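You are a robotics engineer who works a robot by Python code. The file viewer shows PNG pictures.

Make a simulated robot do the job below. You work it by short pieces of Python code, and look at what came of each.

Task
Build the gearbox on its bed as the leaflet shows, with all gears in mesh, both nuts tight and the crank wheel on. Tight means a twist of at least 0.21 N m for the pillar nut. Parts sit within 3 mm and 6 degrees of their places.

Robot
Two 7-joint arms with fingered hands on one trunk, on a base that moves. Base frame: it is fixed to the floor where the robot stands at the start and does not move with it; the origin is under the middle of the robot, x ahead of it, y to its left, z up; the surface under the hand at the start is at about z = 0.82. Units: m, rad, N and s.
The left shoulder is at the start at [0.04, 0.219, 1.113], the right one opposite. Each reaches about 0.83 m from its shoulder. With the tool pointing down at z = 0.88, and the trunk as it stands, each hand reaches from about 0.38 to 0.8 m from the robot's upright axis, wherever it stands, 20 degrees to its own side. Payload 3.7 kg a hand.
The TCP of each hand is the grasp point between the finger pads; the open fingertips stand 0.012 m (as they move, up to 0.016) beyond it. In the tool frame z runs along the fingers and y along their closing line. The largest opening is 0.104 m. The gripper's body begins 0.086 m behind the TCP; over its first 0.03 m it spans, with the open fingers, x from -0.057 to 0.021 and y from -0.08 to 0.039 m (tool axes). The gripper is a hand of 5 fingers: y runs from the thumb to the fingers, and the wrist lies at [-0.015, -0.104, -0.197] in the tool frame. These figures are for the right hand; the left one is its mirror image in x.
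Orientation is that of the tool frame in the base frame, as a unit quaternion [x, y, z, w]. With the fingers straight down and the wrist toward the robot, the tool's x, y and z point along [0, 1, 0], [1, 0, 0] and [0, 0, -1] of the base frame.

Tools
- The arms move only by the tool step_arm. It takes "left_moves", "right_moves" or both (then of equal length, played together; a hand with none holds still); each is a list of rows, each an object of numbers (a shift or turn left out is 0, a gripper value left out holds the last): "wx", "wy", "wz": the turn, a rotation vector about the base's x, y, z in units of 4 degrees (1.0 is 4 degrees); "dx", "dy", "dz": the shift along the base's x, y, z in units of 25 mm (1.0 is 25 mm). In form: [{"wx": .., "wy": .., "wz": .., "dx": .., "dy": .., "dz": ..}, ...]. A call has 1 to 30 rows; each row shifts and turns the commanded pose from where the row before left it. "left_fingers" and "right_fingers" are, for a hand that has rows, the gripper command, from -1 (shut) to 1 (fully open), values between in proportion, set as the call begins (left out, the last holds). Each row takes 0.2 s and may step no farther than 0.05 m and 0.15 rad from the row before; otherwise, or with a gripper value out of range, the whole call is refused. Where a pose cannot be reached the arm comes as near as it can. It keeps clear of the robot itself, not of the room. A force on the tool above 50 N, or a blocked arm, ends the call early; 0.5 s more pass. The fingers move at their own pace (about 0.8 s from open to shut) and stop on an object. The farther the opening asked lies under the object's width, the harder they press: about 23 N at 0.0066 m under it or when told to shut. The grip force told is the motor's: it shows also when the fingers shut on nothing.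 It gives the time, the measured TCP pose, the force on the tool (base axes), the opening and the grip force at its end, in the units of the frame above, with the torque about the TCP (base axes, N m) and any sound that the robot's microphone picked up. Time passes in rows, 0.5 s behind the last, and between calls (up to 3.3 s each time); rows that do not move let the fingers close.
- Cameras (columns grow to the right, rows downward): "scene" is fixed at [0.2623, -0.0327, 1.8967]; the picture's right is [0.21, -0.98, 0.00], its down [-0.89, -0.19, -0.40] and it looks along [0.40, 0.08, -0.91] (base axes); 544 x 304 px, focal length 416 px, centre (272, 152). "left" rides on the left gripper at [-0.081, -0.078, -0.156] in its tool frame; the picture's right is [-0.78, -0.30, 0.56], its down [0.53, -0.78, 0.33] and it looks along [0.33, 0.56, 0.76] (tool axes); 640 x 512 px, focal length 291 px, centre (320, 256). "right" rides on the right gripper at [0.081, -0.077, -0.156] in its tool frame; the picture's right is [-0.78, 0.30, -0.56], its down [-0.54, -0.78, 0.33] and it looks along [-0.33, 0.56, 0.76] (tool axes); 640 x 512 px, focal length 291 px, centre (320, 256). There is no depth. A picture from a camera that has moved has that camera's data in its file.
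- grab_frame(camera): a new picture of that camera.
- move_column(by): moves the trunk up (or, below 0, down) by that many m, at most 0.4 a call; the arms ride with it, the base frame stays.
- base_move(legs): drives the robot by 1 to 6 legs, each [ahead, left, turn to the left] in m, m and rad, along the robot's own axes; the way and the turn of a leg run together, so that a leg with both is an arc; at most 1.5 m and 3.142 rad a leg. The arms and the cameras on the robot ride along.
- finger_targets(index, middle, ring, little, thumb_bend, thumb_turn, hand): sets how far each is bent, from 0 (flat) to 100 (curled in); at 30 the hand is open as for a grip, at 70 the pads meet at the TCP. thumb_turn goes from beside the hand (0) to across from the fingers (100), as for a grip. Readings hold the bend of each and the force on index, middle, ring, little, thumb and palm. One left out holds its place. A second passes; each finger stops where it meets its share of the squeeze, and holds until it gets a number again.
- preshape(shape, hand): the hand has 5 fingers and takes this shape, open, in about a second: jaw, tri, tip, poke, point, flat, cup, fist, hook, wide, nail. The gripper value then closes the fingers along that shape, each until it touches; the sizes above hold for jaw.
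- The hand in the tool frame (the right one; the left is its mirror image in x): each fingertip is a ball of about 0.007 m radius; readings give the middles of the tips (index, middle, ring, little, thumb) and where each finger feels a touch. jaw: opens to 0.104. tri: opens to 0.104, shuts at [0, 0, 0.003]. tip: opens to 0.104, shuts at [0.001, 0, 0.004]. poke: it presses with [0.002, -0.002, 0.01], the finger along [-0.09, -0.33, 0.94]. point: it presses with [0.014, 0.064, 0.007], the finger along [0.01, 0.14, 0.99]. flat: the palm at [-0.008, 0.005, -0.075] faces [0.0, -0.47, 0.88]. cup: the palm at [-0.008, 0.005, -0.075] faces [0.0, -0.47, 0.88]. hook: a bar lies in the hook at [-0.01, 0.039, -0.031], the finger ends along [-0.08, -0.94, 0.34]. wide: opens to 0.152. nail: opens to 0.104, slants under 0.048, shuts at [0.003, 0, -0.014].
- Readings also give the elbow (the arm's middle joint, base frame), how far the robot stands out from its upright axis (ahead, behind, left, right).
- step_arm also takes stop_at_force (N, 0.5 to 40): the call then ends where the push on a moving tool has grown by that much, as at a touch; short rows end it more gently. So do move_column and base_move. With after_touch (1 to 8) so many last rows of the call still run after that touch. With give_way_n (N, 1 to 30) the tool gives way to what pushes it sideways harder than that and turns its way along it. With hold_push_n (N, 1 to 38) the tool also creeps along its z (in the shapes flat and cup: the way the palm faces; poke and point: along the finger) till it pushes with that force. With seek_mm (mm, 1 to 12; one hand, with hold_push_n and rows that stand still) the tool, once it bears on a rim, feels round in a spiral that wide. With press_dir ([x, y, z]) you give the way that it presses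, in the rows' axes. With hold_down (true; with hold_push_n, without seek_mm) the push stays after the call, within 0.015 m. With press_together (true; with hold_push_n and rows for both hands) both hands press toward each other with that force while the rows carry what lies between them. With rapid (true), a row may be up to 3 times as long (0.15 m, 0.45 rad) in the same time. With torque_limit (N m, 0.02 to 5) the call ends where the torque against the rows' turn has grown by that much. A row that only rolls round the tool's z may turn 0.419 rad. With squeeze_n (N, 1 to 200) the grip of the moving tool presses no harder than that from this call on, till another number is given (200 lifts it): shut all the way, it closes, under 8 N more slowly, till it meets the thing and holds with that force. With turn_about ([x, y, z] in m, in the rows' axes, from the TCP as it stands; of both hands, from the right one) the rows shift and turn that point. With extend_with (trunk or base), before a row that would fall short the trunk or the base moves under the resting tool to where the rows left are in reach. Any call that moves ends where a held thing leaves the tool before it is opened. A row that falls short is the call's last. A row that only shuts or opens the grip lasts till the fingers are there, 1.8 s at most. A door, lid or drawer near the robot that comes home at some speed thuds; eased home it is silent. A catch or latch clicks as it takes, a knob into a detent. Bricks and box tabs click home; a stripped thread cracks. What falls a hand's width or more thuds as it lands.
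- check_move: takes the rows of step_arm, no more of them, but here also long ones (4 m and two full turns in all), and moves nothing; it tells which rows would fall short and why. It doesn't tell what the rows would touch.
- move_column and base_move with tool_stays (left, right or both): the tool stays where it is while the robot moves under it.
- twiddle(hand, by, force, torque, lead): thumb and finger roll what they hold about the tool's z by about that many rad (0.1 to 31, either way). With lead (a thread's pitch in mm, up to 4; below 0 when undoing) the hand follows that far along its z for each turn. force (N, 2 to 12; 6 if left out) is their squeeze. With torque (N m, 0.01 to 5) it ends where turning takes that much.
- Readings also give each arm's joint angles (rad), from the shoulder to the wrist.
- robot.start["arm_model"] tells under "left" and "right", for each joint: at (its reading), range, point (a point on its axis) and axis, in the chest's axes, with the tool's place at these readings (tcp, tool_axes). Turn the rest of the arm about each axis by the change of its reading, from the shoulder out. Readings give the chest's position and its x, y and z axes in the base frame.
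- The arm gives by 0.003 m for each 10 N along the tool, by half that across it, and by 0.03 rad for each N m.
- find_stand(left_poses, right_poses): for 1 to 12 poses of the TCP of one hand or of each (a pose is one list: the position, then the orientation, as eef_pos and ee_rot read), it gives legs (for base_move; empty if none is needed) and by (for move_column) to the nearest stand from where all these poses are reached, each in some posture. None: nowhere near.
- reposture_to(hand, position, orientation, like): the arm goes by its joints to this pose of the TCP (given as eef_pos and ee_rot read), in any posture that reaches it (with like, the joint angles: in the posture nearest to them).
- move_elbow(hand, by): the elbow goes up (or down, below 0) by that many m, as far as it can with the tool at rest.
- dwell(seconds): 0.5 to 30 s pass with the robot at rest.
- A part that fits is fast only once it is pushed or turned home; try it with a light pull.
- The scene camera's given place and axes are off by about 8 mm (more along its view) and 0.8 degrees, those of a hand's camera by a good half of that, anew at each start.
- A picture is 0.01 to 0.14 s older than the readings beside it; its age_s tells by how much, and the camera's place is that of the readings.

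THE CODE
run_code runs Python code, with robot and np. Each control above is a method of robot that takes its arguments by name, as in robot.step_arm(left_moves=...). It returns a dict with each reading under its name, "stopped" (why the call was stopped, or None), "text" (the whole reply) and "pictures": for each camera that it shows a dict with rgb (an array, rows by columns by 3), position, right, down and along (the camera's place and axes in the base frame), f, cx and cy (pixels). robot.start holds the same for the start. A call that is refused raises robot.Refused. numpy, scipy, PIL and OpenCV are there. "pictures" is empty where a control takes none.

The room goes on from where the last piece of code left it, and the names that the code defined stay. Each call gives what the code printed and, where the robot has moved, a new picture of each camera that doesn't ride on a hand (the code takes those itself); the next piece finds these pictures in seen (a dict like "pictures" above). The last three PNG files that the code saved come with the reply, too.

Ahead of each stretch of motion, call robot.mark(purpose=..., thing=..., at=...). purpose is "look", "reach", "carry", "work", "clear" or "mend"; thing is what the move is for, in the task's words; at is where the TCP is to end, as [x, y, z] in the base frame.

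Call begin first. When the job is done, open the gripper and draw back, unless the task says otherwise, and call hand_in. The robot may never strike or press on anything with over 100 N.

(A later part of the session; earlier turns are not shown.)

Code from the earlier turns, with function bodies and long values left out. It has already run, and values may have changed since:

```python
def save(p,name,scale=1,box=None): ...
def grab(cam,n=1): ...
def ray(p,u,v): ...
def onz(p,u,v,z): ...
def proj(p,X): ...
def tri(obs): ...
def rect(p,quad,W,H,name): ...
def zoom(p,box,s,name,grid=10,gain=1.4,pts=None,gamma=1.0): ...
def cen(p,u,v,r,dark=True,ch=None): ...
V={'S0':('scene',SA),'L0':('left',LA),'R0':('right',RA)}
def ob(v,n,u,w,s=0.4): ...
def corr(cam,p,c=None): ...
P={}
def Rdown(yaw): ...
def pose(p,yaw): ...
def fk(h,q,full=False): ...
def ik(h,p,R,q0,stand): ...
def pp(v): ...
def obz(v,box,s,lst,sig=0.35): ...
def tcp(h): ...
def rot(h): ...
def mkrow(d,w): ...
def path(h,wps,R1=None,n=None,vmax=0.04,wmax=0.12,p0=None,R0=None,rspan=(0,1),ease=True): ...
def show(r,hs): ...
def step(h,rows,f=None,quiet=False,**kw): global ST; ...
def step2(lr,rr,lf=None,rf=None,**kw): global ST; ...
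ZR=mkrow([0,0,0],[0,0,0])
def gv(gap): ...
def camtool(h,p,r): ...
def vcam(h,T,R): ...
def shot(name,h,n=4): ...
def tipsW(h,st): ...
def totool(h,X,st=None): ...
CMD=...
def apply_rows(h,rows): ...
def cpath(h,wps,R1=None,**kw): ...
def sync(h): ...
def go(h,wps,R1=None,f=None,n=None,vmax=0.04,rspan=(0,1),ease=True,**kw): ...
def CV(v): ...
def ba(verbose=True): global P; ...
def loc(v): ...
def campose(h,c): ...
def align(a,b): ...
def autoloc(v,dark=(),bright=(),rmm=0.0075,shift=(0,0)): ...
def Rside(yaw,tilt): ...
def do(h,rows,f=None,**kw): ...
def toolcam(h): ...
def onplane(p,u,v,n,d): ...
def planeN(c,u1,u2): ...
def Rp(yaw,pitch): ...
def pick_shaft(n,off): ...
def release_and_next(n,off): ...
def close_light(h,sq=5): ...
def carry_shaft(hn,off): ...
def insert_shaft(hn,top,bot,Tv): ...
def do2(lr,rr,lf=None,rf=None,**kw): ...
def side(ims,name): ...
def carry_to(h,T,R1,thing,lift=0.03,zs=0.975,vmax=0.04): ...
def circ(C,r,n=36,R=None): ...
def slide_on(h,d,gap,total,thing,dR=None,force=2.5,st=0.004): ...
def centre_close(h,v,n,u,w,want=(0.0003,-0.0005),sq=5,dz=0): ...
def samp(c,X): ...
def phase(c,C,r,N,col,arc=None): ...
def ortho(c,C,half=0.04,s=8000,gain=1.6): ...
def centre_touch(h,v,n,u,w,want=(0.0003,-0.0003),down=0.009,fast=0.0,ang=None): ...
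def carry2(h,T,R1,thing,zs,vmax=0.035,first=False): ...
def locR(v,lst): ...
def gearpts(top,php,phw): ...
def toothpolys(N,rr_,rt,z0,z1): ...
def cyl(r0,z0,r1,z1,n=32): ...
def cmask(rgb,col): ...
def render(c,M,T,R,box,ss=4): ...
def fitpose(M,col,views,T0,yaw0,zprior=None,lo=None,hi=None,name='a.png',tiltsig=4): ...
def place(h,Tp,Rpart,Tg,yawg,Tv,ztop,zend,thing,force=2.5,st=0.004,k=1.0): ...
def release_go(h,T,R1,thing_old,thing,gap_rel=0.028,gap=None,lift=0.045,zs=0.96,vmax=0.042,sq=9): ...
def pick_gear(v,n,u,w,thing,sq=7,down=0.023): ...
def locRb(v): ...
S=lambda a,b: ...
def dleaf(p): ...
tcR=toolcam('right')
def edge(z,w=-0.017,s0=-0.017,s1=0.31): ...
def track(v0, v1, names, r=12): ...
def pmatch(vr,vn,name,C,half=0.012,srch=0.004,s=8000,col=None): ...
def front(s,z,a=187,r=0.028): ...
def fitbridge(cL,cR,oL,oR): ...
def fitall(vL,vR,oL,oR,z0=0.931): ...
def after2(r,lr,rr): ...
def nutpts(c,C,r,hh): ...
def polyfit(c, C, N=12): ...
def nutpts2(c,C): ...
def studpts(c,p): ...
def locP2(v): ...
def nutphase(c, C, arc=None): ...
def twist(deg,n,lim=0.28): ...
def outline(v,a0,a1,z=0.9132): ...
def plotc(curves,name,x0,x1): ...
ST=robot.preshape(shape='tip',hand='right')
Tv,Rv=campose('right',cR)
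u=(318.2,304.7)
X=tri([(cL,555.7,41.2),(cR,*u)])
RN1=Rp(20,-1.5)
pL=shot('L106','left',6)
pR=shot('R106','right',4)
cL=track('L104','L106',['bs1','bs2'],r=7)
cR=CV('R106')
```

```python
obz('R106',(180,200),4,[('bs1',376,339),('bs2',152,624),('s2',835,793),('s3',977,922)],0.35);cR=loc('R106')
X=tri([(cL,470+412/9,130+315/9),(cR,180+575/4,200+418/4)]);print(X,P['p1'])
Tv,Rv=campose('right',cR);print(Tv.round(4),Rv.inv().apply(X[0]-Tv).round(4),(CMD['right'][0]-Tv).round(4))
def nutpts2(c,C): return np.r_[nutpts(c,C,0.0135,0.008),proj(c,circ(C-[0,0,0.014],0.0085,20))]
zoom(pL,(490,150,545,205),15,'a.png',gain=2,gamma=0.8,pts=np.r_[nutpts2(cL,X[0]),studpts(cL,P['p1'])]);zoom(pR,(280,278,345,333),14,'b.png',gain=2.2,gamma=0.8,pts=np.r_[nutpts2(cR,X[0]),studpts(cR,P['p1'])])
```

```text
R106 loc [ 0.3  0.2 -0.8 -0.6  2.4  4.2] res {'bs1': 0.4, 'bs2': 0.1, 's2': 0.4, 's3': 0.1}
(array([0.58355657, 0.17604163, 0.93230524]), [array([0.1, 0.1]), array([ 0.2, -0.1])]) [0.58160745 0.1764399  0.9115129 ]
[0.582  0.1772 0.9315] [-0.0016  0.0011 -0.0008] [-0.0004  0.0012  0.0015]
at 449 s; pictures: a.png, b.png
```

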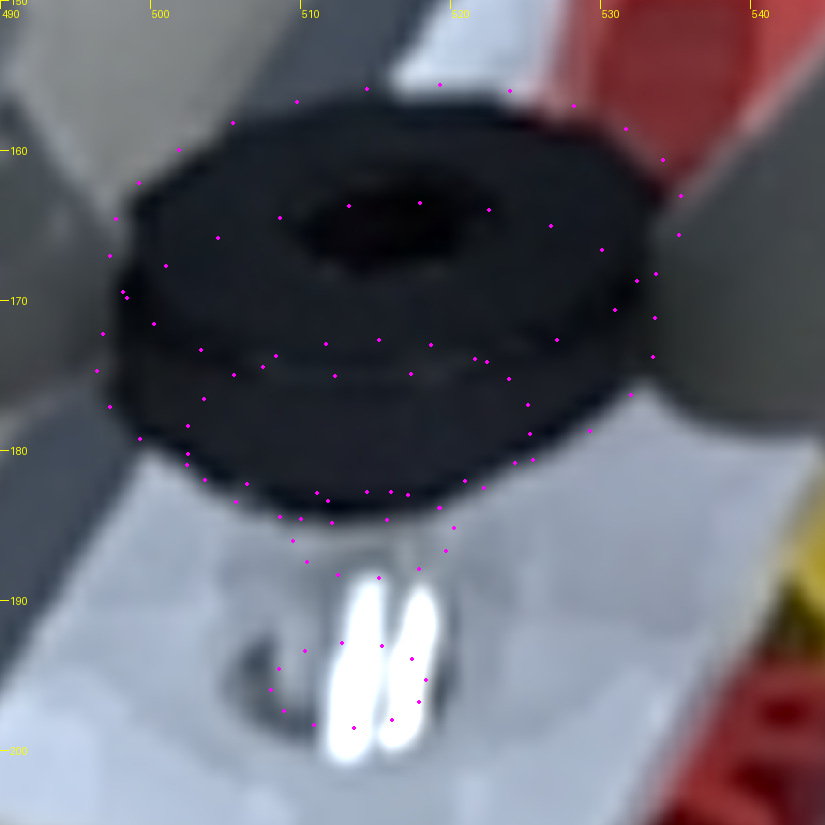

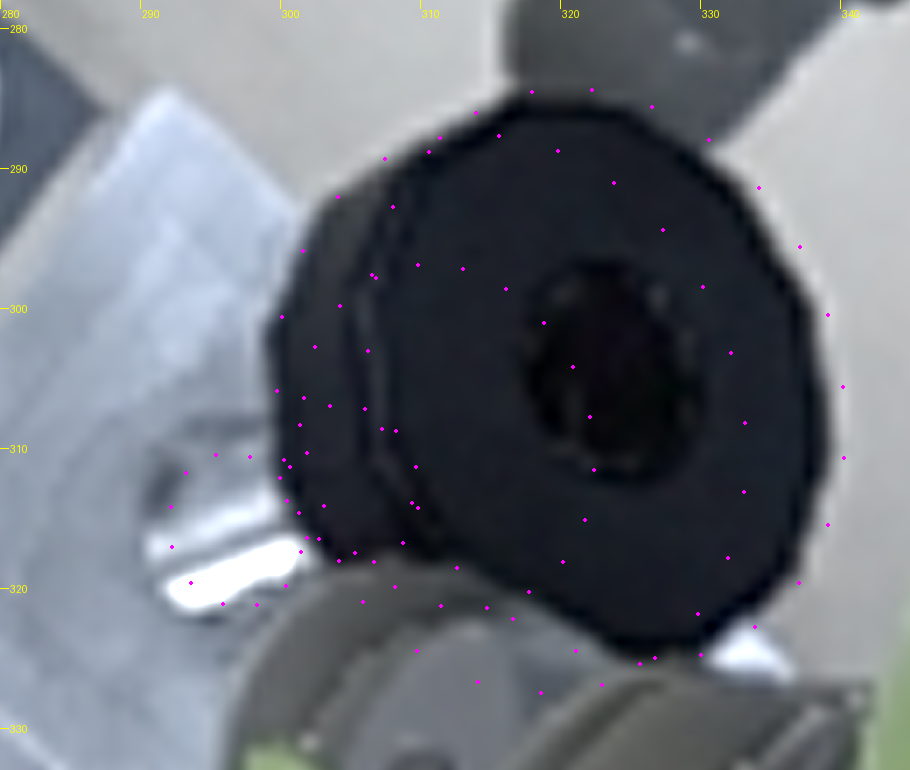

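```python
s=slide_on('right',[-0.0018,0.0],0.007,0.0155,'nut',force=2.5,st=0.002)
pL=shot('L107','left',6);pR=shot('R107','right',4)
cL=track('L106','L107',['bs1','bs2'],r=7);cR=track('R106','R107',['bs1','bs2','s2','s3'],r=9)
Tv,Rv=campose('right',cR);print(Tv.round(4),(CMD['right'][0]-Tv).round(4))
zoom(pL,(490,160,545,215),15,'a.png',gain=2,gamma=0.8,pts=nutpts2(cL,np.r_[P['p1'][:2],0.919]));zoom(pR,(280,278,345,333),14,'b.png',gain=2.2,gamma=0.8,pts=nutpts2(cR,np.r_[P['p1'][:2],0.919]))
```

```text
t=451.2 stopped=stopped in row 8 (right hand): the force on the tool changed by as much as was asked; the commanded pose now lies on the row's line, as far along as the tool got
 right p=[0.5802, 0.1784, 0.9179] rpy=[ 0.26 -1.36 19.79] F=[-0.9, 1.1, 1.7] T=[-0.01, 0.02, 0.01] gap=0.024 grip=5.9 ff=[5.7, 0.0, 0.0, 0.0, 5.7, 0.0] q=[ 1.87  0.09 -1.83  1.92 -2.06  1.3  -1.4 ]
  >> right_touch: [[-0.0006, 0.0145, 0.0037], -, -, -, [-0.0003, -0.0134, 0.0029]]
  >> right joints allow a turn about the tool's z of: [2.094, -1.047]
  >> stopped in row 8 (right hand): the force on the tool changed by as much as was asked; the commanded pose now lies on the row's line, as far along as the tool got
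  err [ 0.4 -0.   0. ]
went 0.0151 of 0.0155
L107 loc [ 0.5 -0.4 -0.7  0.7  2.4 -1.3] res {'bs1': 0.2, 'bs2': 0.3}
R107 loc [ 0.2  0.3 -0.8 -0.4  1.4  3. ] res {'bs1': 0.5, 'bs2': 0.1, 's2': 0.7, 's3': 0.1}
[0.5798 0.1774 0.9184] [ 0.      0.0011 -0.0005]
at 451 s; pictures: scene, a.png, b.png
```

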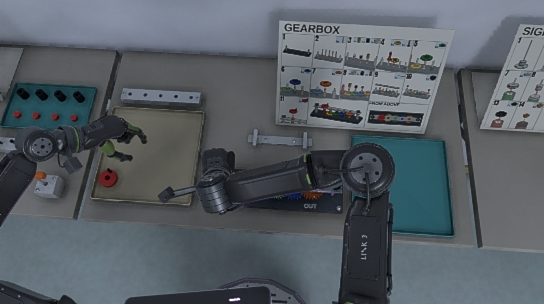

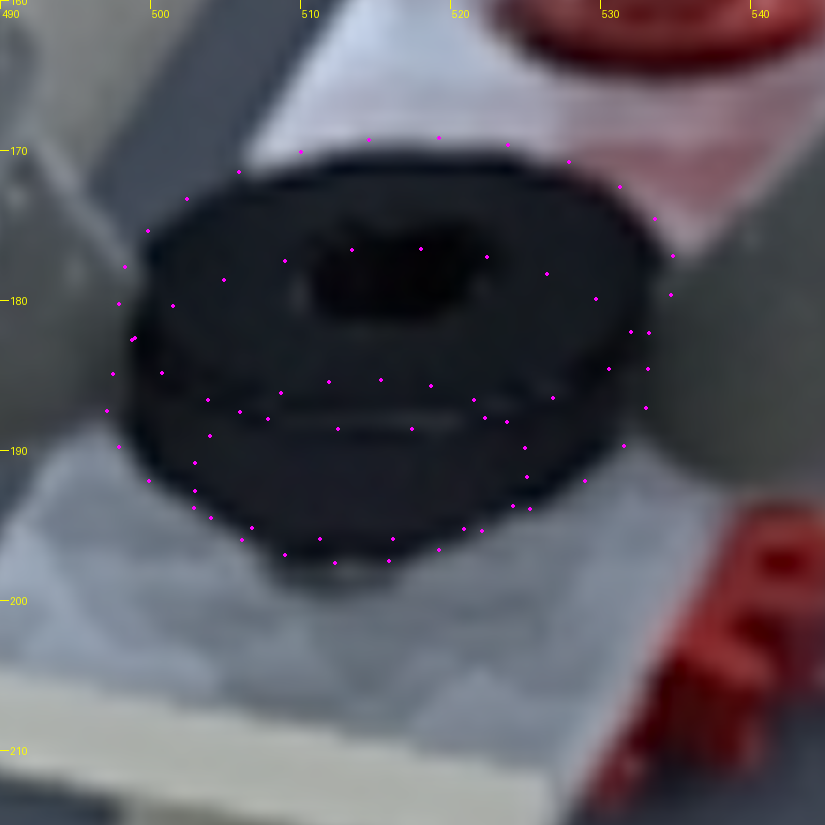

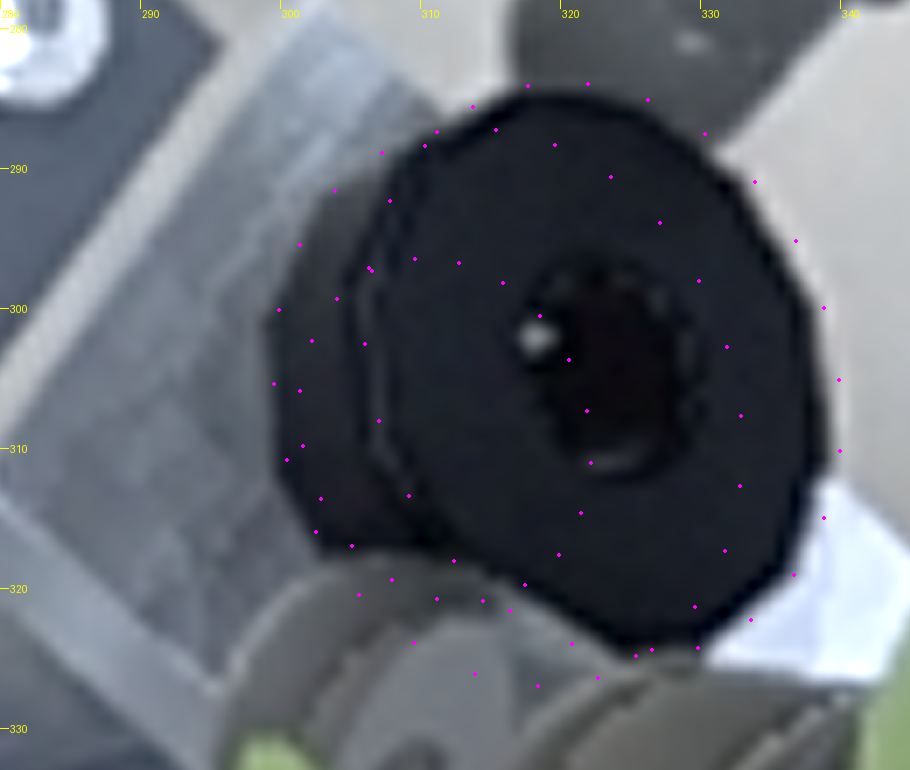

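```python
robot.mark(purpose='work',thing='nut',at=(CMD['right'][0]+[0,0,-0.005]).tolist())
r=robot.twiddle(hand='right',by=23,force=7,torque=0.06,lead=1.42);ST=r;show(r,['right'])
print(ST['right_fingertips'])
pL=shot('L108','left',6);pR=shot('R108','right',8)
cL=track('L107','L108',['bs1','bs2'],r=7);cR=track('R107','R108',['bs1','bs2','s2','s3'],r=9)
Tv,Rv=campose('right',cR);print(Tv.round(4),Rv.inv().apply(np.r_[P['p1'][:2],0.914]-Tv).round(4))
zoom(pL,(490,160,545,215),15,'a.png',gain=2,gamma=0.8,pts=nutpts2(cL,np.r_[P['p1'][:2],0.914]));zoom(pR,(280,278,345,333),14,'b.png',gain=2.2,gamma=0.8,pts=nutpts2(cR,np.r_[P['p1'][:2],0.914]))
```

```text
t=504.7 stopped=the twist at the wrist rose to the torque asked for
 right p=[0.5802, 0.1779, 0.9138] rpy=[ 0.26 -1.36 19.79] F=[0.0, 0.1, 0.5] T=[-0.02, 0.02, -0.03] gap=0.0328 grip=0.1 ff=[0.1, 0.0, 0.0, 0.0, 0.1, 0.1] q=[ 1.87  0.09 -1.84  1.92 -2.07  1.3  -1.39]
  >> fingers rolled: 18.675
  >> strokes: 27
[[-0.0001, 0.0238, 0.0048], [-0.0079, -0.0025, -0.0525], [-0.0254, -0.0063, -0.0591], [-0.0366, -0.0064, -0.0654], [-0.0001, -0.023, 0.0026]]
L108 loc [ 0.5 -0.4 -0.7  0.7  2.4 -1.3] res {'bs1': 0.2, 'bs2': 0.3}
R108 loc [ 0.6  0.9  0.1 -0.8  2.1  3.9] res {'bs1': 0.4, 'bs2': 0.3, 's2': 0.7, 's3': 0.1}
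[0.5801 0.1763 0.9145] [-0.0004  0.0014  0.0006]
at 505 s; pictures: scene, a.png, b.png
```

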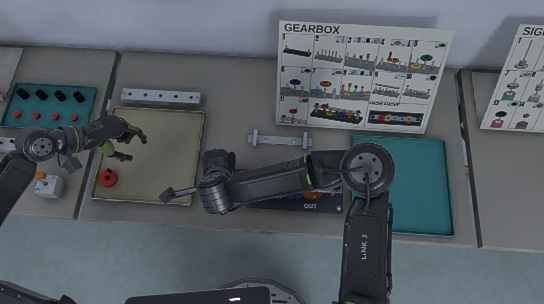

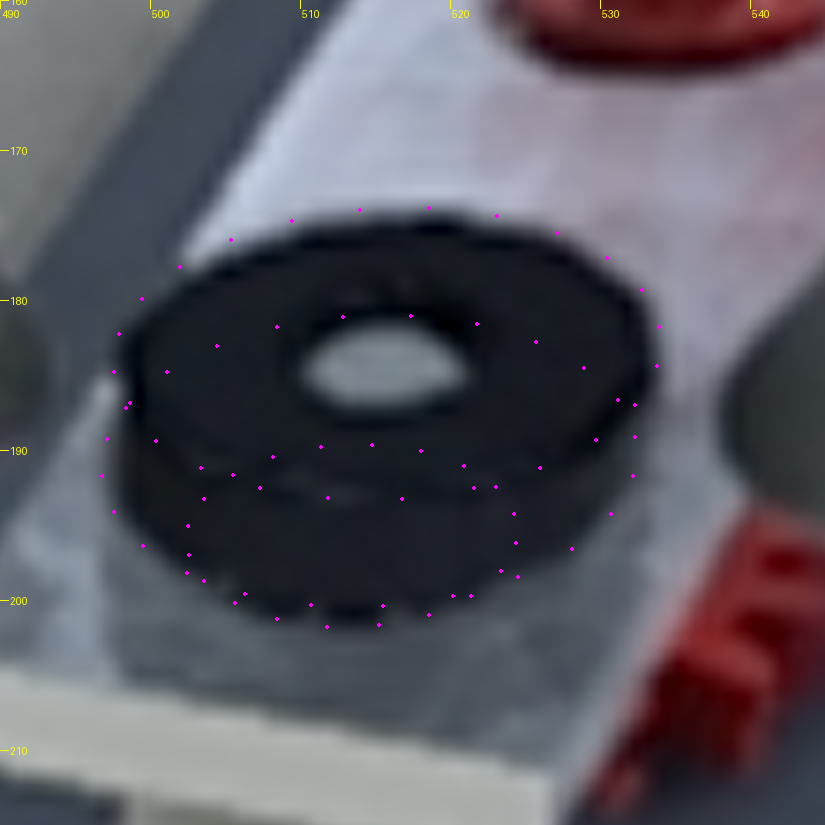

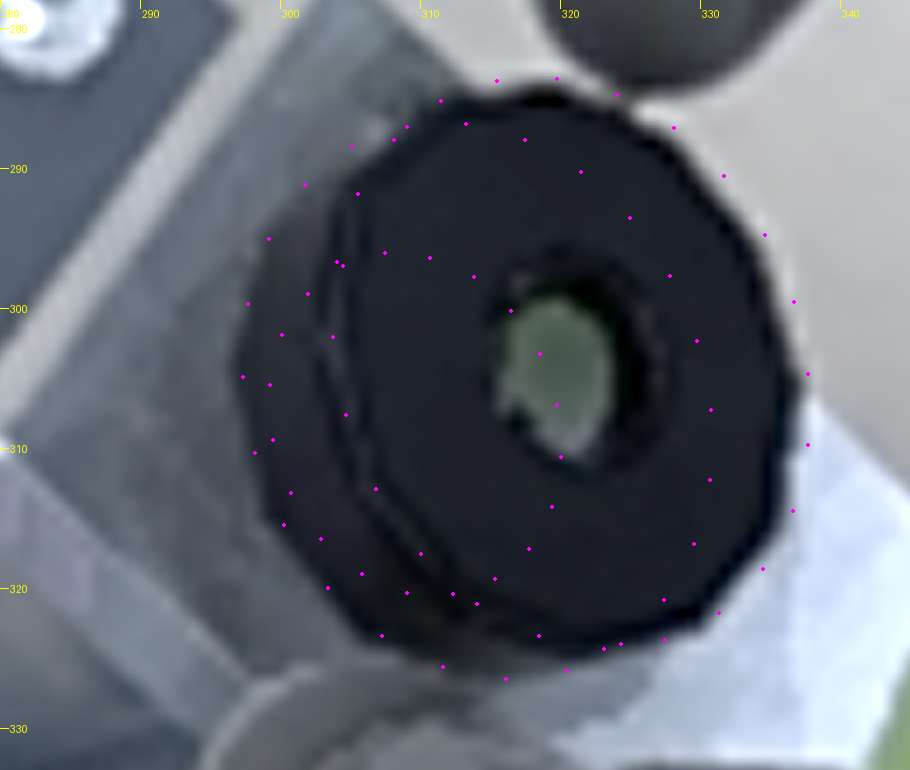

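```python
sync('right');CMD['right'][0]=np.array([0.5798,0.1785,0.9137])
def outline1(v,a0,a1,z=0.9132,C=None):
    C=P['p1'] if C is None else C
    c=CV(v);t=np.radians(np.arange(a0,a1,1.0));rs=np.linspace(0.0105,0.0165,61);out=[]
    for a in t:
        pts=np.c_[C[0]+rs*np.cos(a),C[1]+rs*np.sin(a),np.full(61,z)];I=samp(c,pts)[0][:,1];lo=I[:8].mean();hi=I[-8:].mean()
        out.append(rs[0]+np.clip((hi-I)/(hi-lo),0,1).sum()*(rs[1]-rs[0]))
    a=np.degrees(t);r_=np.array(out)*1e3
    A=np.c_[np.ones(len(a)),a,a*a,np.cos(np.radians(12*a)),np.sin(np.radians(12*a))];k=np.linalg.lstsq(A,r_,rcond=None)[0]
    return round(np.degrees(np.arctan2(k[4],k[3]))/12%30,1),np.hypot(k[3],k[4]).round(2)
print('phase',outline1('R108',-125,-35))
robot.mark(purpose='work',thing='nut',at=(CMD['right'][0]+[0.0014,0.0006,-0.0012]).tolist())
do('right',[mkrow([0.0014,0.0006,-0.0012],[0,0,0])])
do('right',[ZR],-1,squeeze_n=200)
print(ST['right_fingertips'])
pR=shot('R109','right',4);zoom(pR,(280,268,355,343),12,'b.png',gain=2.2,gamma=0.8)
```

```text
phase (np.float64(11.8), np.float64(0.16))
t=505.3 stopped=None
 right p=[0.5816, 0.1782, 0.9125] rpy=[ 0.26 -1.36 19.79] F=[0.5, 0.6, 1.2] T=[-0.02, 0.0, 0.01] gap=0.0324 grip=0.0 ff=[0.0, 0.1, 0.0, 0.0, 0.0, 0.1] q=[ 1.86  0.09 -1.84  1.91 -2.07  1.29 -1.39]
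  >> right joints allow a turn about the tool's z of: [2.094, -1.047]
  err [ 0.4 -0.9  0. ]
t=506.6 stopped=None
 right p=[0.5816, 0.1785, 0.9123] rpy=[ 0.26 -1.36 19.79] F=[1.2, 1.1, 0.6] T=[0.0, -0.02, 0.05] gap=0.0198 grip=10.5 ff=[13.4, 0.0, 0.0, 0.1, 12.3, 0.0] q=[ 1.86  0.09 -1.84  1.92 -2.07  1.29 -1.39]
  >> left_mean force: [0.14, -0.2, -0.28]
  >> right_mean force: [0.78, 0.29, 0.25]
  >> right_touch: [[0.0005, 0.0131, 0.004], -, -, -, [0.0003, -0.0136, 0.0034]]
  >> right joints allow a turn about the tool's z of: [2.094, -1.047]
  err [ 0.4 -0.6 -0.2]
[[0.0005, 0.0173, 0.0046], [-0.0084, -0.004, -0.0526], [-0.0242, -0.0075, -0.0609], [-0.0347, -0.0084, -0.067], [-0.0007, -0.0189, 0.0026]]
at 507 s; pictures: scene, b.png
```

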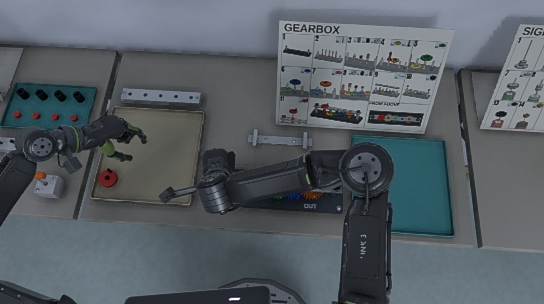

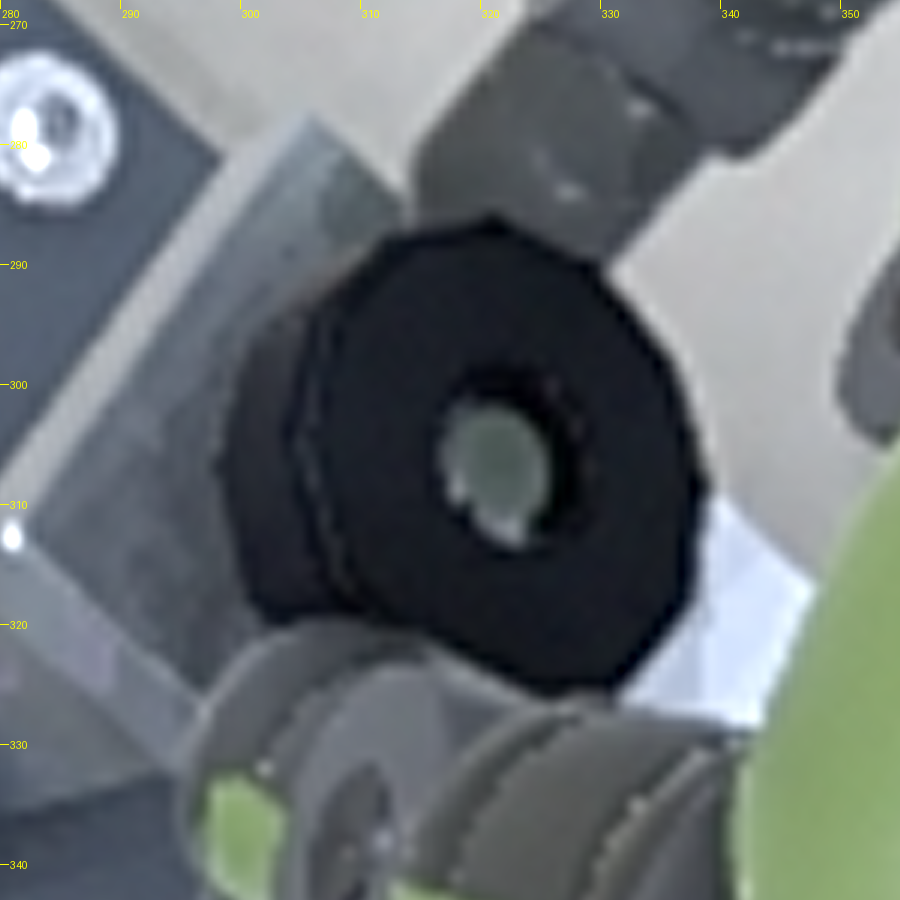

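```python
def rd(n=4):
    T=[];F=[]
    for i in range(n):
        r=robot.dwell(seconds=0.5);T.append(r['right_ft_torque']);F.append(r['right_mean force'])
    global ST;ST=r
    print('Tz',[t[2] for t in T],'mean',np.mean(T,0).round(3),'F',np.mean(F,0).round(1),'grip',r['right_grasp_force'],r['right_finger forces'],r['right_fingertips'][0],r['right_fingertips'][4])
twist(20,8,0.17)
pR=shot('R110','right',8);zoom(pR,(280,268,355,343),12,'b.png',gain=2.2,gamma=0.8)
```

```text
t=509.3 stopped=None
 right p=[0.5816, 0.1791, 0.9129] rpy=[ 0.32 -1.3   0.32] F=[2.0, 2.1, -1.3] T=[0.02, -0.05, 0.11] gap=0.0207 grip=23.2 ff=[23.9, 0.0, 0.1, 0.1, 20.1, 0.0] q=[ 1.85 -0.02 -1.82  1.82 -1.98  1.52 -1.12]
  >> right_touch: [[0.0008, 0.0141, 0.0042], -, -, -, [-0.0001, -0.0142, 0.0023]]
  >> right joints allow a turn about the tool's z of: [1.745, -1.396]
  err [0.4 0.  0.4]
[0.0019, 0.0174, 0.004] [-0.0083, -0.0018, -0.0588] [0.0014, -0.0177, 0.0011]
at 509 s; pictures: scene, b.png
```

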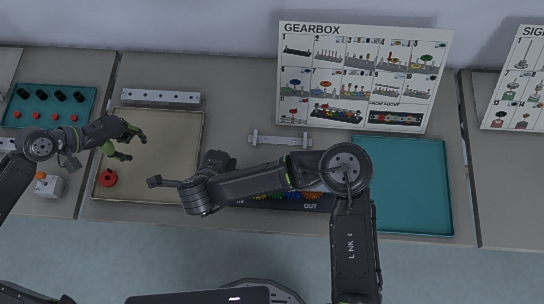

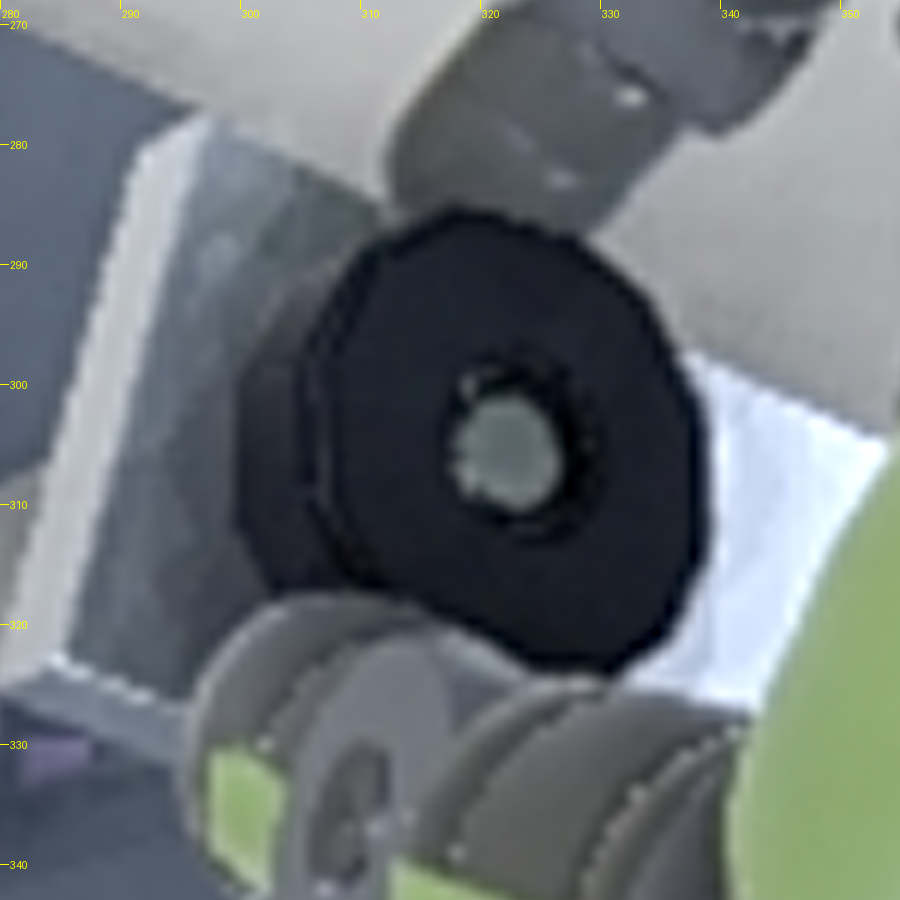

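```python
twist(20,8,0.11);rd(3)
pR=shot('R111','right',8);zoom(pR,(280,268,355,343),12,'b.png',gain=2.2,gamma=0.8)
def locP1(v):
    c=autoloc(v,bright=['bs2'],rmm=0.005);u=proj(c,P['p1']);ob(v,'p1',*cen(V[v][1],u[0],u[1],6,False),0.25);return loc(v)
for v,a0,a1 in [('R109',-125,-35),('R110',-135,-50),('R111',-150,-65)]:
    locP1(v);print(v,outline1(v,a0,a1))
```

```text
t=511.5 stopped=stopped in row 8 (right hand): the held thing left the tool; the commanded pose is now the measured one
 right p=[0.5926, 0.1792, 0.9127] rpy=[  0.89  -1.91 -18.66] F=[12.1, 4.4, -2.6] T=[0.01, 0.0, 0.03] gap=0.0086 grip=22.8 ff=[24.0, 0.0, 0.0, 0.1, 0.1, 0.1] q=[ 1.72 -0.1  -1.71  1.67 -2.    1.8  -0.95]
  >> right_touch: [[0.0027, 0.0054, 0.0007], -, -, -, -]
  >> right joints allow a turn about the tool's z of: [1.222, -1.745]
  >> stopped in row 8 (right hand): the held thing left the tool; the commanded pose is now the measured one
  err [11.4  0.1  0.2]
[0.0007, 0.0083, 0.0032] [-0.0083, -0.0018, -0.0588] [0.0098, 0.0069, -0.0064]
Tz [0.01, 0.02, 0.03] mean [ 0.023 -0.02   0.02 ] F [11.6  3.3 -1.9] grip 22.8 [25.2, 0.1, 0.0, 0.0, 0.0, 0.1] [0.0002, 0.0071, 0.0044] [0.0111, 0.0075, -0.0041]
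R109 loc [ 0.4  0.2  0.1 -0.3  0.9 -0.4] res {'bs2': 0.0}
R109 loc [-0.1 -0.1  0.7 -0.4  0.5 -4.1] res {'bs2': 0.4, 'p1': 0.2}
R109 (np.float64(13.1), np.float64(0.19))
R110 loc [ 1.2  0.7  0.  -1.4  2.2 -1.2] res {'bs2': 0.1}
R110 loc [ 0.6  0.7  0.6 -1.4  2.2 -4.2] res {'bs2': 0.4, 'p1': 0.2}
R110 (np.float64(6.7), np.float64(0.23))
R111 loc [ 1.3  1.3 -0.3 -2.6  2.  -1.5] res {'bs2': 0.1}
R111 loc [-0.4  4.1  4.  -0.3  2.3 -2.7] res {'bs2': 0.7, 'p1': 0.4}
R111 (np.float64(7.5), np.float64(0.39))
at 513 s; pictures: scene, b.png
```

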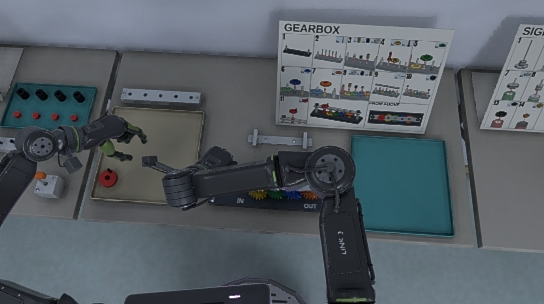

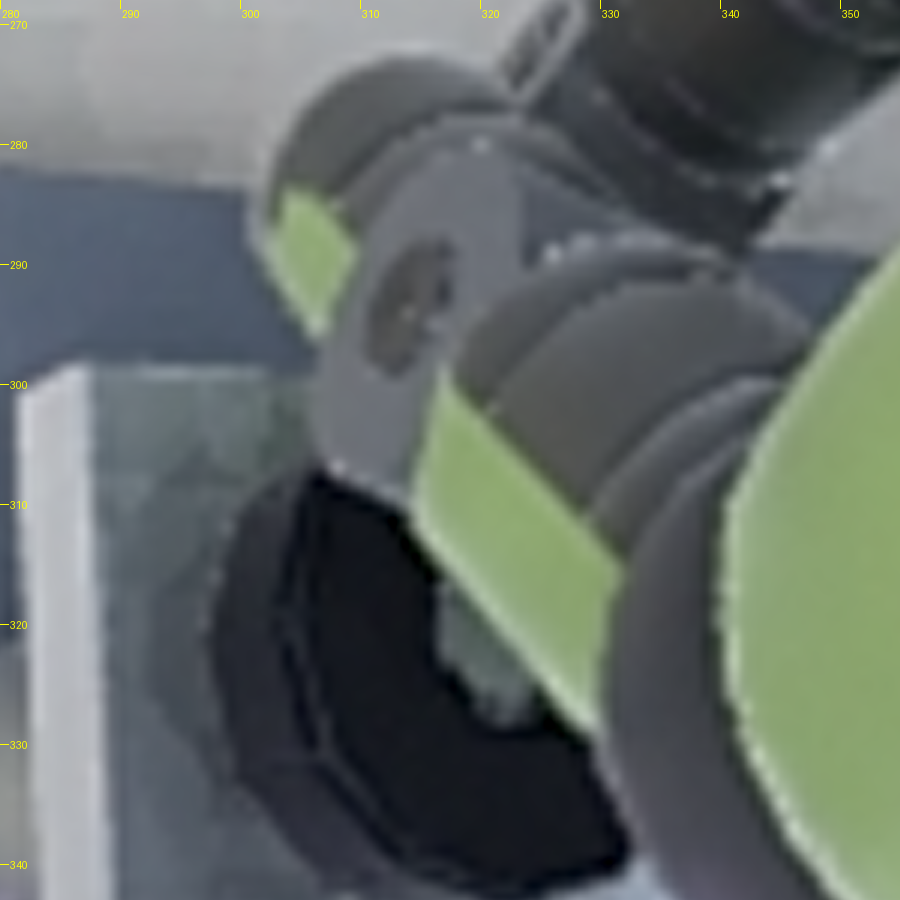

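```python
sync('right');c0=CMD['right'][0].copy()
Hh=np.array([0.5815,0.1778,0.934]);RT=Rp(20,-1.5)
robot.mark(purpose='mend',thing='nut',at=Hh.tolist())
rows=[mkrow([0.002,0.001,0.002],[0,0,0]),mkrow([0,0,0.005],[0,0,0]),mkrow([0,0,0.008],[0,0,0])]
rows+=path('right',[c0+[-0.002,0,0.021],Hh],RT,p0=c0+[0.002,0.001,0.015],R0=CMD['right'][1],n=8,rspan=(0,1))
print(max(np.hypot(np.hypot(r['wx'],r['wy']),r['wz']) for r in rows)*4)
do('right',rows,gv(0.045))
r=robot.preshape(shape='tri',hand='right');ST=r
pL=shot('L112','left',4);pR=shot('R112','right',8)
cR=autoloc('R112',bright=['bs1','bs2'],rmm=0.005);cR=locP1('R112');Tv,Rv=campose('right',cR);print(Tv.round(4),(CMD['right'][0]-Tv).round(4),Rv.inv().apply(np.r_[P['p1'][:2],0.914]-Tv).round(4))
print(outline1('R112',-125,-20),outline1('R112',-60,60))
zoom(pR,(200,230,380,400),5,'b.png',gain=1.6)
```

```text
6.302821187176206
t=515.8 stopped=None
 right p=[0.5761, 0.1773, 0.9339] rpy=[-0.17 -0.96 20.36] F=[0.1, 1.0, 0.2] T=[0.0, -0.02, -0.03] gap=0.0476 grip=0.0 ff=[0.0, 0.0, 0.0, 0.0, 0.1, 0.1] q=[ 1.77  0.12 -1.68  1.92 -2.08  1.44 -1.5 ]
  >> right joints allow a turn about the tool's z of: [2.094, -1.047]
  err [-5.4 -0.5 -0.1]
R112 loc [ 0.6  0.7 -0.2 -1.5  1.4 -0.7] res {'bs1': 0.1, 'bs2': 0.1}
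R112 loc [ 0.6  0.7 -0.2 -1.5  1.4 -0.7] res {'bs1': 0.1, 'bs2': 0.1}
R112 loc [-0.   1.1  0.4 -0.8  2.8 -0.7] res {'bs1': 0.3, 'bs2': 0.2, 'p1': 0.2}
[0.5773 0.1761 0.9333] [0.0042 0.0017 0.0007] [-0.0011  0.0038  0.0194]
(np.float64(2.3), np.float64(0.23)) (np.float64(3.2), np.float64(0.22))
at 520 s; pictures: scene, b.png
```

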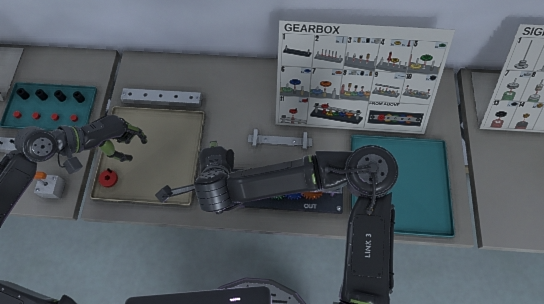

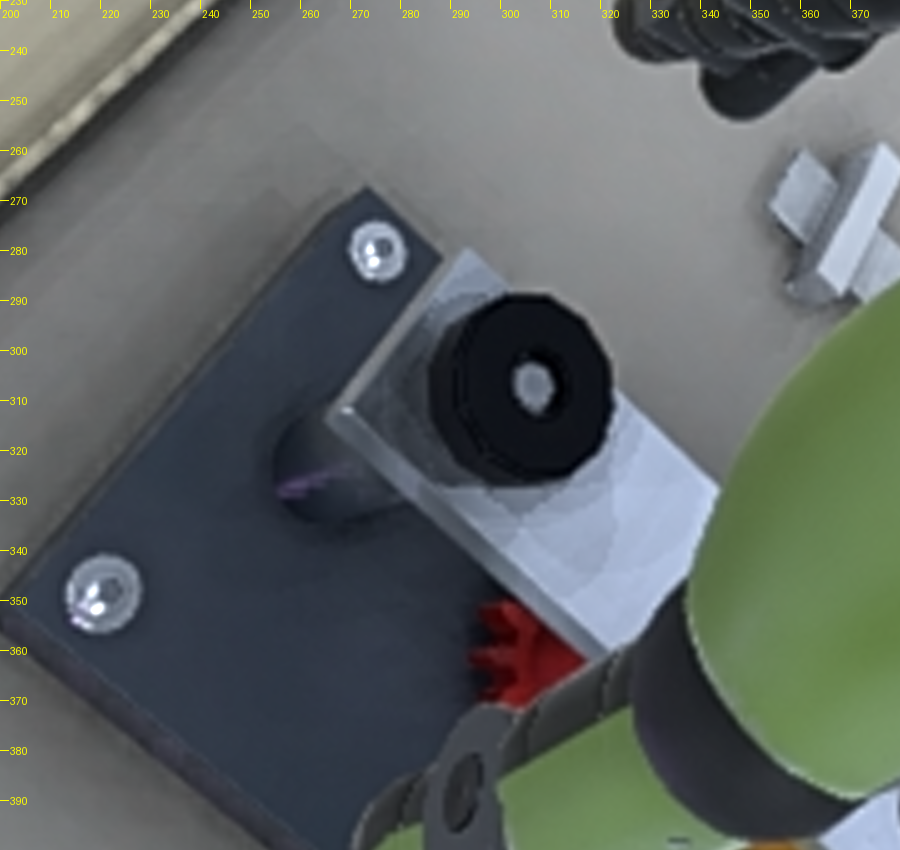

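```python
c0=CMD['right'][0].copy();T=c0+[0.004,-0.0001,-0.0205]
robot.mark(purpose='reach',thing='nut',at=np.r_[P['p1'][:2],0.913].tolist())
do('right',[mkrow([0.002,0,-0.002],[0,0,0]),mkrow([0.002,-0.0001,-0.004],[0,0,0])]+[mkrow([0,0,-0.004],[0,0,0])]*2+[mkrow([0,0,-0.00325],[0,0,0])]*2,gv(0.036),stop_at_force=3)
print(ST['right_fingertips'])
pR=shot('R113','right',6)
cR=autoloc('R113',bright=['bs1','bs2'],rmm=0.005);cR=locP1('R113');Tv,Rv=campose('right',cR);print(Tv.round(4),(CMD['right'][0]-Tv).round(4),Rv.inv().apply(np.r_[P['p1'][:2],0.914]-Tv).round(4))
zoom(pR,(270,255,370,365),8,'b.png',gain=2.2,gamma=0.8,pts=[proj(cR,P['p1'])])
```

```text
t=522.4 stopped=None
 right p=[0.5818, 0.1776, 0.9137] rpy=[-0.17 -0.96 20.36] F=[0.4, -0.1, -0.1] T=[0.02, -0.01, 0.0] gap=0.0363 grip=0.1 ff=[0.0, 0.0, 0.0, 0.0, 0.1, 0.0] q=[ 1.74  0.12 -1.72  1.91 -2.13  1.42 -1.48]
  >> right joints allow a turn about the tool's z of: [2.094, -1.047]
  err [-3.7 -0.1  0.2]
[[0.008, 0.025, 0.0045], [-0.009, 0.0252, 0.0044], [-0.0247, -0.0072, -0.0547], [-0.0369, -0.0094, -0.0618], [0.0008, -0.0267, 0.0026]]
R113 loc [ 1.   0.8  0.1 -1.5  2.  -0.8] res {'bs1': 0.0, 'bs2': 0.1}
R113 loc [ 1.   0.8  0.1 -1.5  2.  -0.8] res {'bs1': 0.0, 'bs2': 0.1}
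R113 loc [ 0.   0.7  0.9 -1.9  3.8 -3. ] res {'bs1': 0.4, 'bs2': 0.3, 'p1': 0.3}
[0.582  0.176  0.9147] [ 0.0035  0.0017 -0.0012] [ 0.0005 -0.0002  0.0007]
at 522 s; pictures: scene, b.png
```

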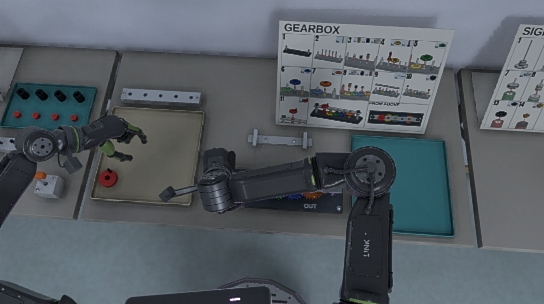

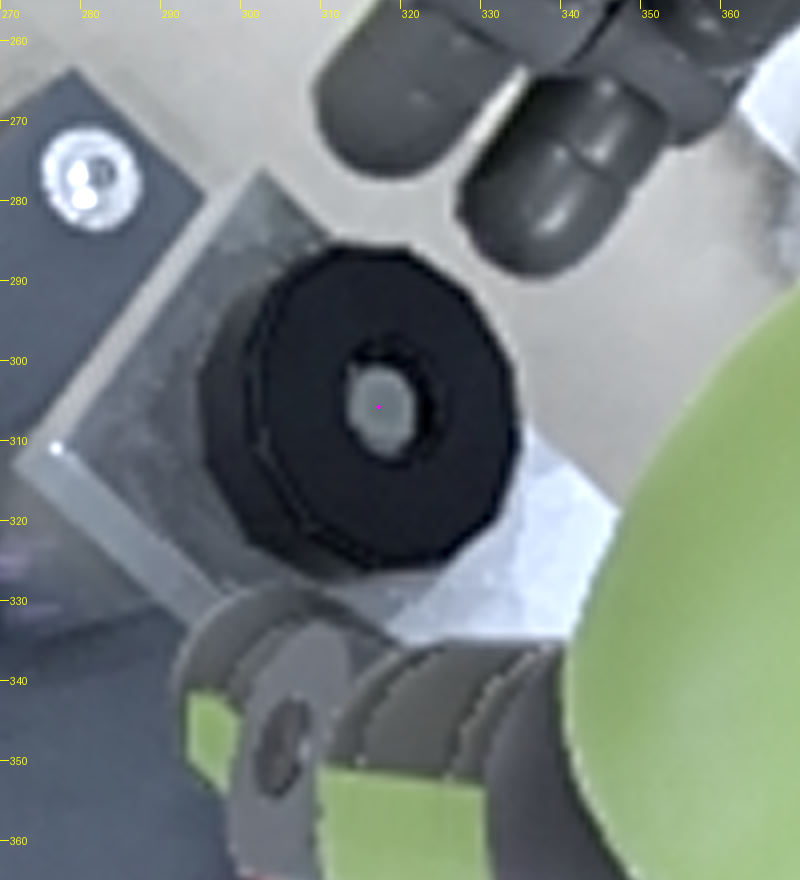

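```python
robot.mark(purpose='work',thing='nut',at=np.r_[P['p1'][:2],0.9125].tolist())
do('right',[mkrow([0,0,-0.0015],[0,0,0])]+[ZR]*8,-1,squeeze_n=200)
print(ST['right_fingertips'])
do('right',[mkrow([0,0,-0.0001],[0,0,-np.radians(2)])]*8,torque_limit=0.28)
print(ST['right_fingertips'][0],ST['right_fingertips'][1],ST['right_fingertips'][4]);rd(3)
pR=shot('R114','right',8);cR=locP1('R114');print(outline1('R114',-125,-50))
zoom(pR,(270,255,370,365),8,'b.png',gain=2.2,gamma=0.8)
```

```text
t=524.5 stopped=None
 right p=[0.5802, 0.1779, 0.9131] rpy=[-0.17 -0.96 20.36] F=[1.8, -0.2, -0.1] T=[-0.01, -0.02, 0.06] gap=0.0225 grip=16.0 ff=[7.2, 6.5, 0.1, 0.0, 12.8, 0.0] q=[ 1.74  0.12 -1.72  1.91 -2.13  1.42 -1.48]
  >> left_mean force: [0.04, 0.05, 0.11]
  >> right_mean force: [0.76, 0.31, 0.24]
  >> right_touch: [[0.0073, 0.0128, 0.0024], [-0.0071, 0.013, 0.0026], -, -, [-0.0003, -0.0139, 0.0025]]
  >> right joints allow a turn about the tool's z of: [2.094, -1.047]
  err [-5.3  0.2  1.1]
[[0.0077, 0.0157, 0.0038], [-0.0103, 0.0159, 0.0034], [-0.0246, -0.0071, -0.0629], [-0.0361, -0.0086, -0.0686], [-0.0002, -0.0189, 0.002]]
t=526.5 stopped=None
 right p=[0.5808, 0.1792, 0.9122] rpy=[-0.04 -1.13  4.46] F=[2.2, 2.6, 1.4] T=[-0.01, -0.03, 0.2] gap=0.0196 grip=23.5 ff=[11.0, 13.0, 0.0, 0.0, 18.9, 0.0] q=[ 1.74  0.02 -1.72  1.84 -2.09  1.6  -1.24]
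  >> right_touch: [[0.0066, 0.0103, 0.0031], [-0.0068, 0.0134, 0.0034], -, -, [-0.0028, -0.0129, 0.0022]]
  >> right joints allow a turn about the tool's z of: [1.745, -1.396]
  err [-4.7  1.5  1. ]
[0.009, 0.0146, 0.0039] [-0.0078, 0.0172, 0.0042] [-0.0028, -0.0178, 0.0025]
Tz [0.19, 0.22, 0.26] mean [ 0.    -0.033  0.223] F [1.6 2.  1.9] grip 23.2 [11.8, 12.1, 0.1, 0.0, 20.5, 0.0] [0.009, 0.0146, 0.0039] [-0.0008, -0.0176, 0.002]
R114 loc [ 0.8  0.2  0.2 -0.2  1.6 -0.6] res {'bs2': 0.1}
R114 loc [ 0.1  0.3  1.1 -0.2  1.6 -3.4] res {'bs2': 0.4, 'p1': 0.2}
(np.float64(2.0), np.float64(0.22))
at 528 s; pictures: scene, b.png
```

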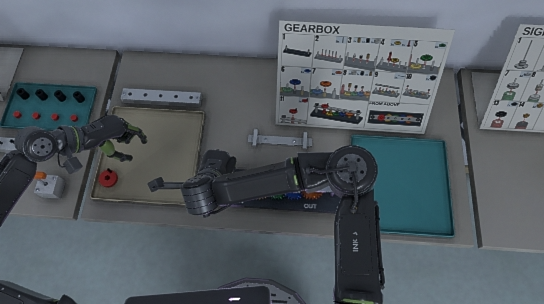

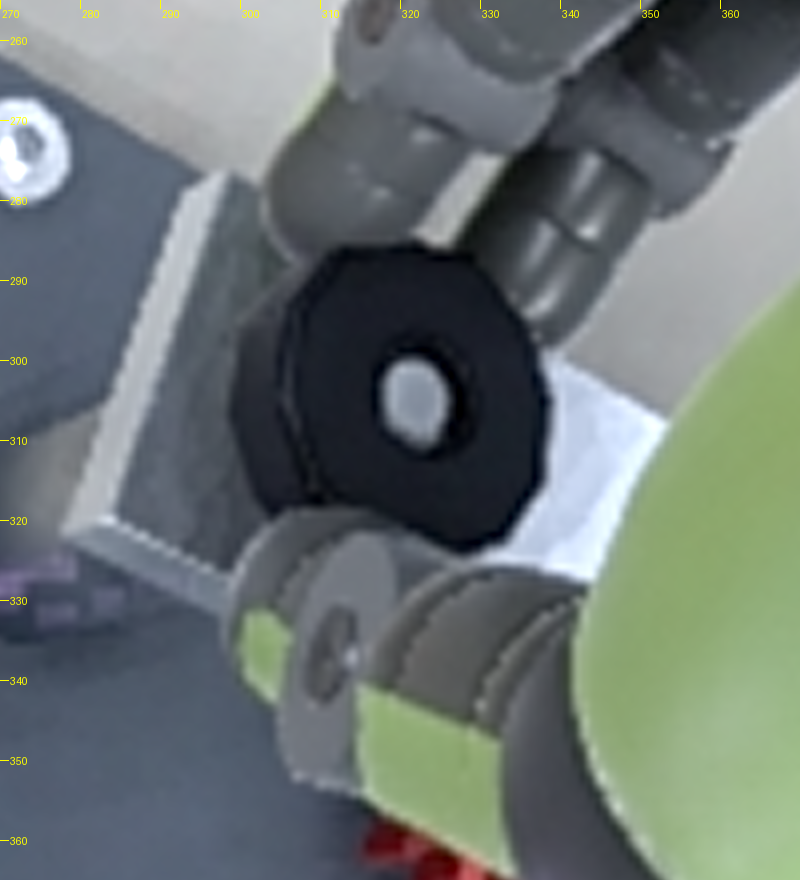

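```python
do('right',[mkrow([0,0,-0.0001],[0,0,-np.radians(1.5)])]*4,torque_limit=0.1)
print(ST['right_fingertips'][0],ST['right_fingertips'][1],ST['right_fingertips'][4]);rd(3)
pR=shot('R115','right',8);cR=locP1('R115');print(outline1('R115',-130,-55))
zoom(pR,(270,255,370,365),8,'b.png',gain=2.2,gamma=0.8)
```

```text
t=529.3 stopped=None
 right p=[0.5846, 0.1821, 0.9131] rpy=[ 0.26 -1.37 -1.62] F=[10.3, 11.7, 1.4] T=[-0.04, -0.1, 0.08] gap=0.0132 grip=22.7 ff=[7.4, 11.4, 0.1, 0.1, 14.4, 0.1] q=[ 1.73 -0.01 -1.71  1.8  -2.07  1.66 -1.16]
  >> right_touch: [[0.0065, 0.0063, 0.0027], [-0.009, 0.0119, 0.0043], -, -, [0.0087, -0.002, 0.0006]]
  >> right joints allow a turn about the tool's z of: [1.571, -1.396]
  err [-0.9  4.4  2.3]
[0.0079, 0.0102, 0.0027] [-0.0095, 0.016, 0.0037] [0.0131, 0.0021, -0.0037]
Tz [0.06, 0.09, 0.06] mean [ 0.01  -0.063  0.07 ] F [10.8 12.   0.9] grip 23.2 [7.6, 11.5, 0.2, 0.0, 15.0, 0.1] [0.0079, 0.0102, 0.0027] [0.0131, 0.0013, -0.0036]
R115 loc [ 1.6  1.1 -0.1 -2.   2.6 -1.5] res {'bs2': 0.1}
R115 loc [ 5.2 -2.  -8.8  0.1  0.4  1.3] res {'bs2': 0.7, 'p1': 0.6}
(np.float64(24.2), np.float64(0.58))
at 531 s; pictures: scene, b.png
```

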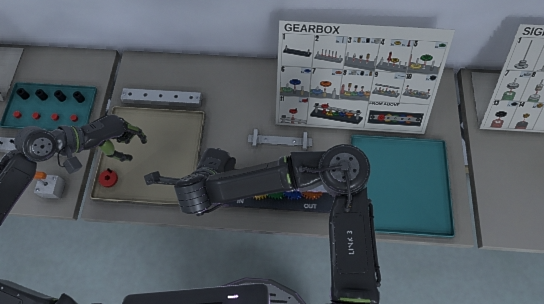

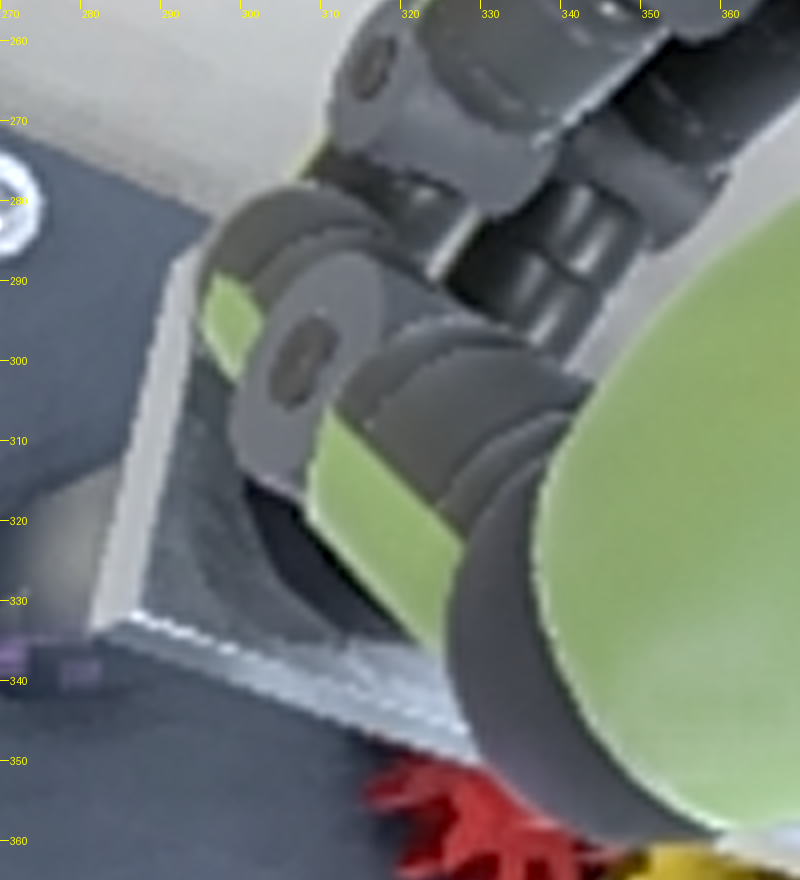

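```python
robot.mark(purpose='clear',thing='nut',at=np.r_[P['p1'][:2],0.932].tolist())
do('right',[mkrow([0.003,0.003,0.002],[0,0,0]),mkrow([0,0,0.004],[0,0,0]),mkrow([-0.001,-0.001,0.007],[0,0,0]),mkrow([-0.001,-0.002,0.007],[0,0,0])],gv(0.045))
pR=shot('R116','right',12);pL=shot('L116','left',8)
cR=autoloc('R116',bright=['bs1','bs2'],rmm=0.005);cR=locP1('R116');Tv,Rv=campose('right',cR);print(Tv.round(4),(CMD['right'][0]-Tv).round(4))
print(outline1('R116',-145,-40),outline1('R116',-80,40))
for v in ['R108','R112','R113']: print(v,outline1(v,-125,-20),outline1(v,-60,60))
zoom(pR,(240,250,360,370),7,'b.png',gain=1.6)
```

```text
t=532.0 stopped=None
 right p=[0.5824, 0.1781, 0.9315] rpy=[-0.06 -1.22 -1.62] F=[0.4, 0.4, -0.3] T=[-0.01, 0.02, -0.02] gap=0.0464 grip=0.1 ff=[0.0, 0.0, 0.1, 0.1, 0.0, 0.1] q=[ 1.75 -0.   -1.67  1.8  -2.04  1.69 -1.19]
  >> right joints allow a turn about the tool's z of: [1.571, -1.396]
  err [-4.1  0.4  0.7]
R116 loc [ 1.1  0.4  0.2 -0.9  2.7 -0.3] res {'bs1': 0.1, 'bs2': 0.0}
R116 loc [ 1.1  0.4  0.2 -0.9  2.7 -0.3] res {'bs1': 0.1, 'bs2': 0.0}
R116 loc [ 0.3  0.5  0.8 -0.7  4.4 -1.4] res {'bs1': 0.3, 'bs2': 0.2, 'p1': 0.3}
[0.5815 0.1769 0.9313] [ 0.005   0.0008 -0.0005]
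(np.float64(0.8), np.float64(0.16)) (np.float64(8.9), np.float64(0.25))
R108 (np.float64(11.9), np.float64(0.17)) (np.float64(14.5), np.float64(0.16))
R112 (np.float64(2.3), np.float64(0.23)) (np.float64(3.2), np.float64(0.22))
R113 (np.float64(2.3), np.float64(0.17)) (np.float64(3.2), np.float64(0.18))
at 532 s; pictures: scene, b.png
```

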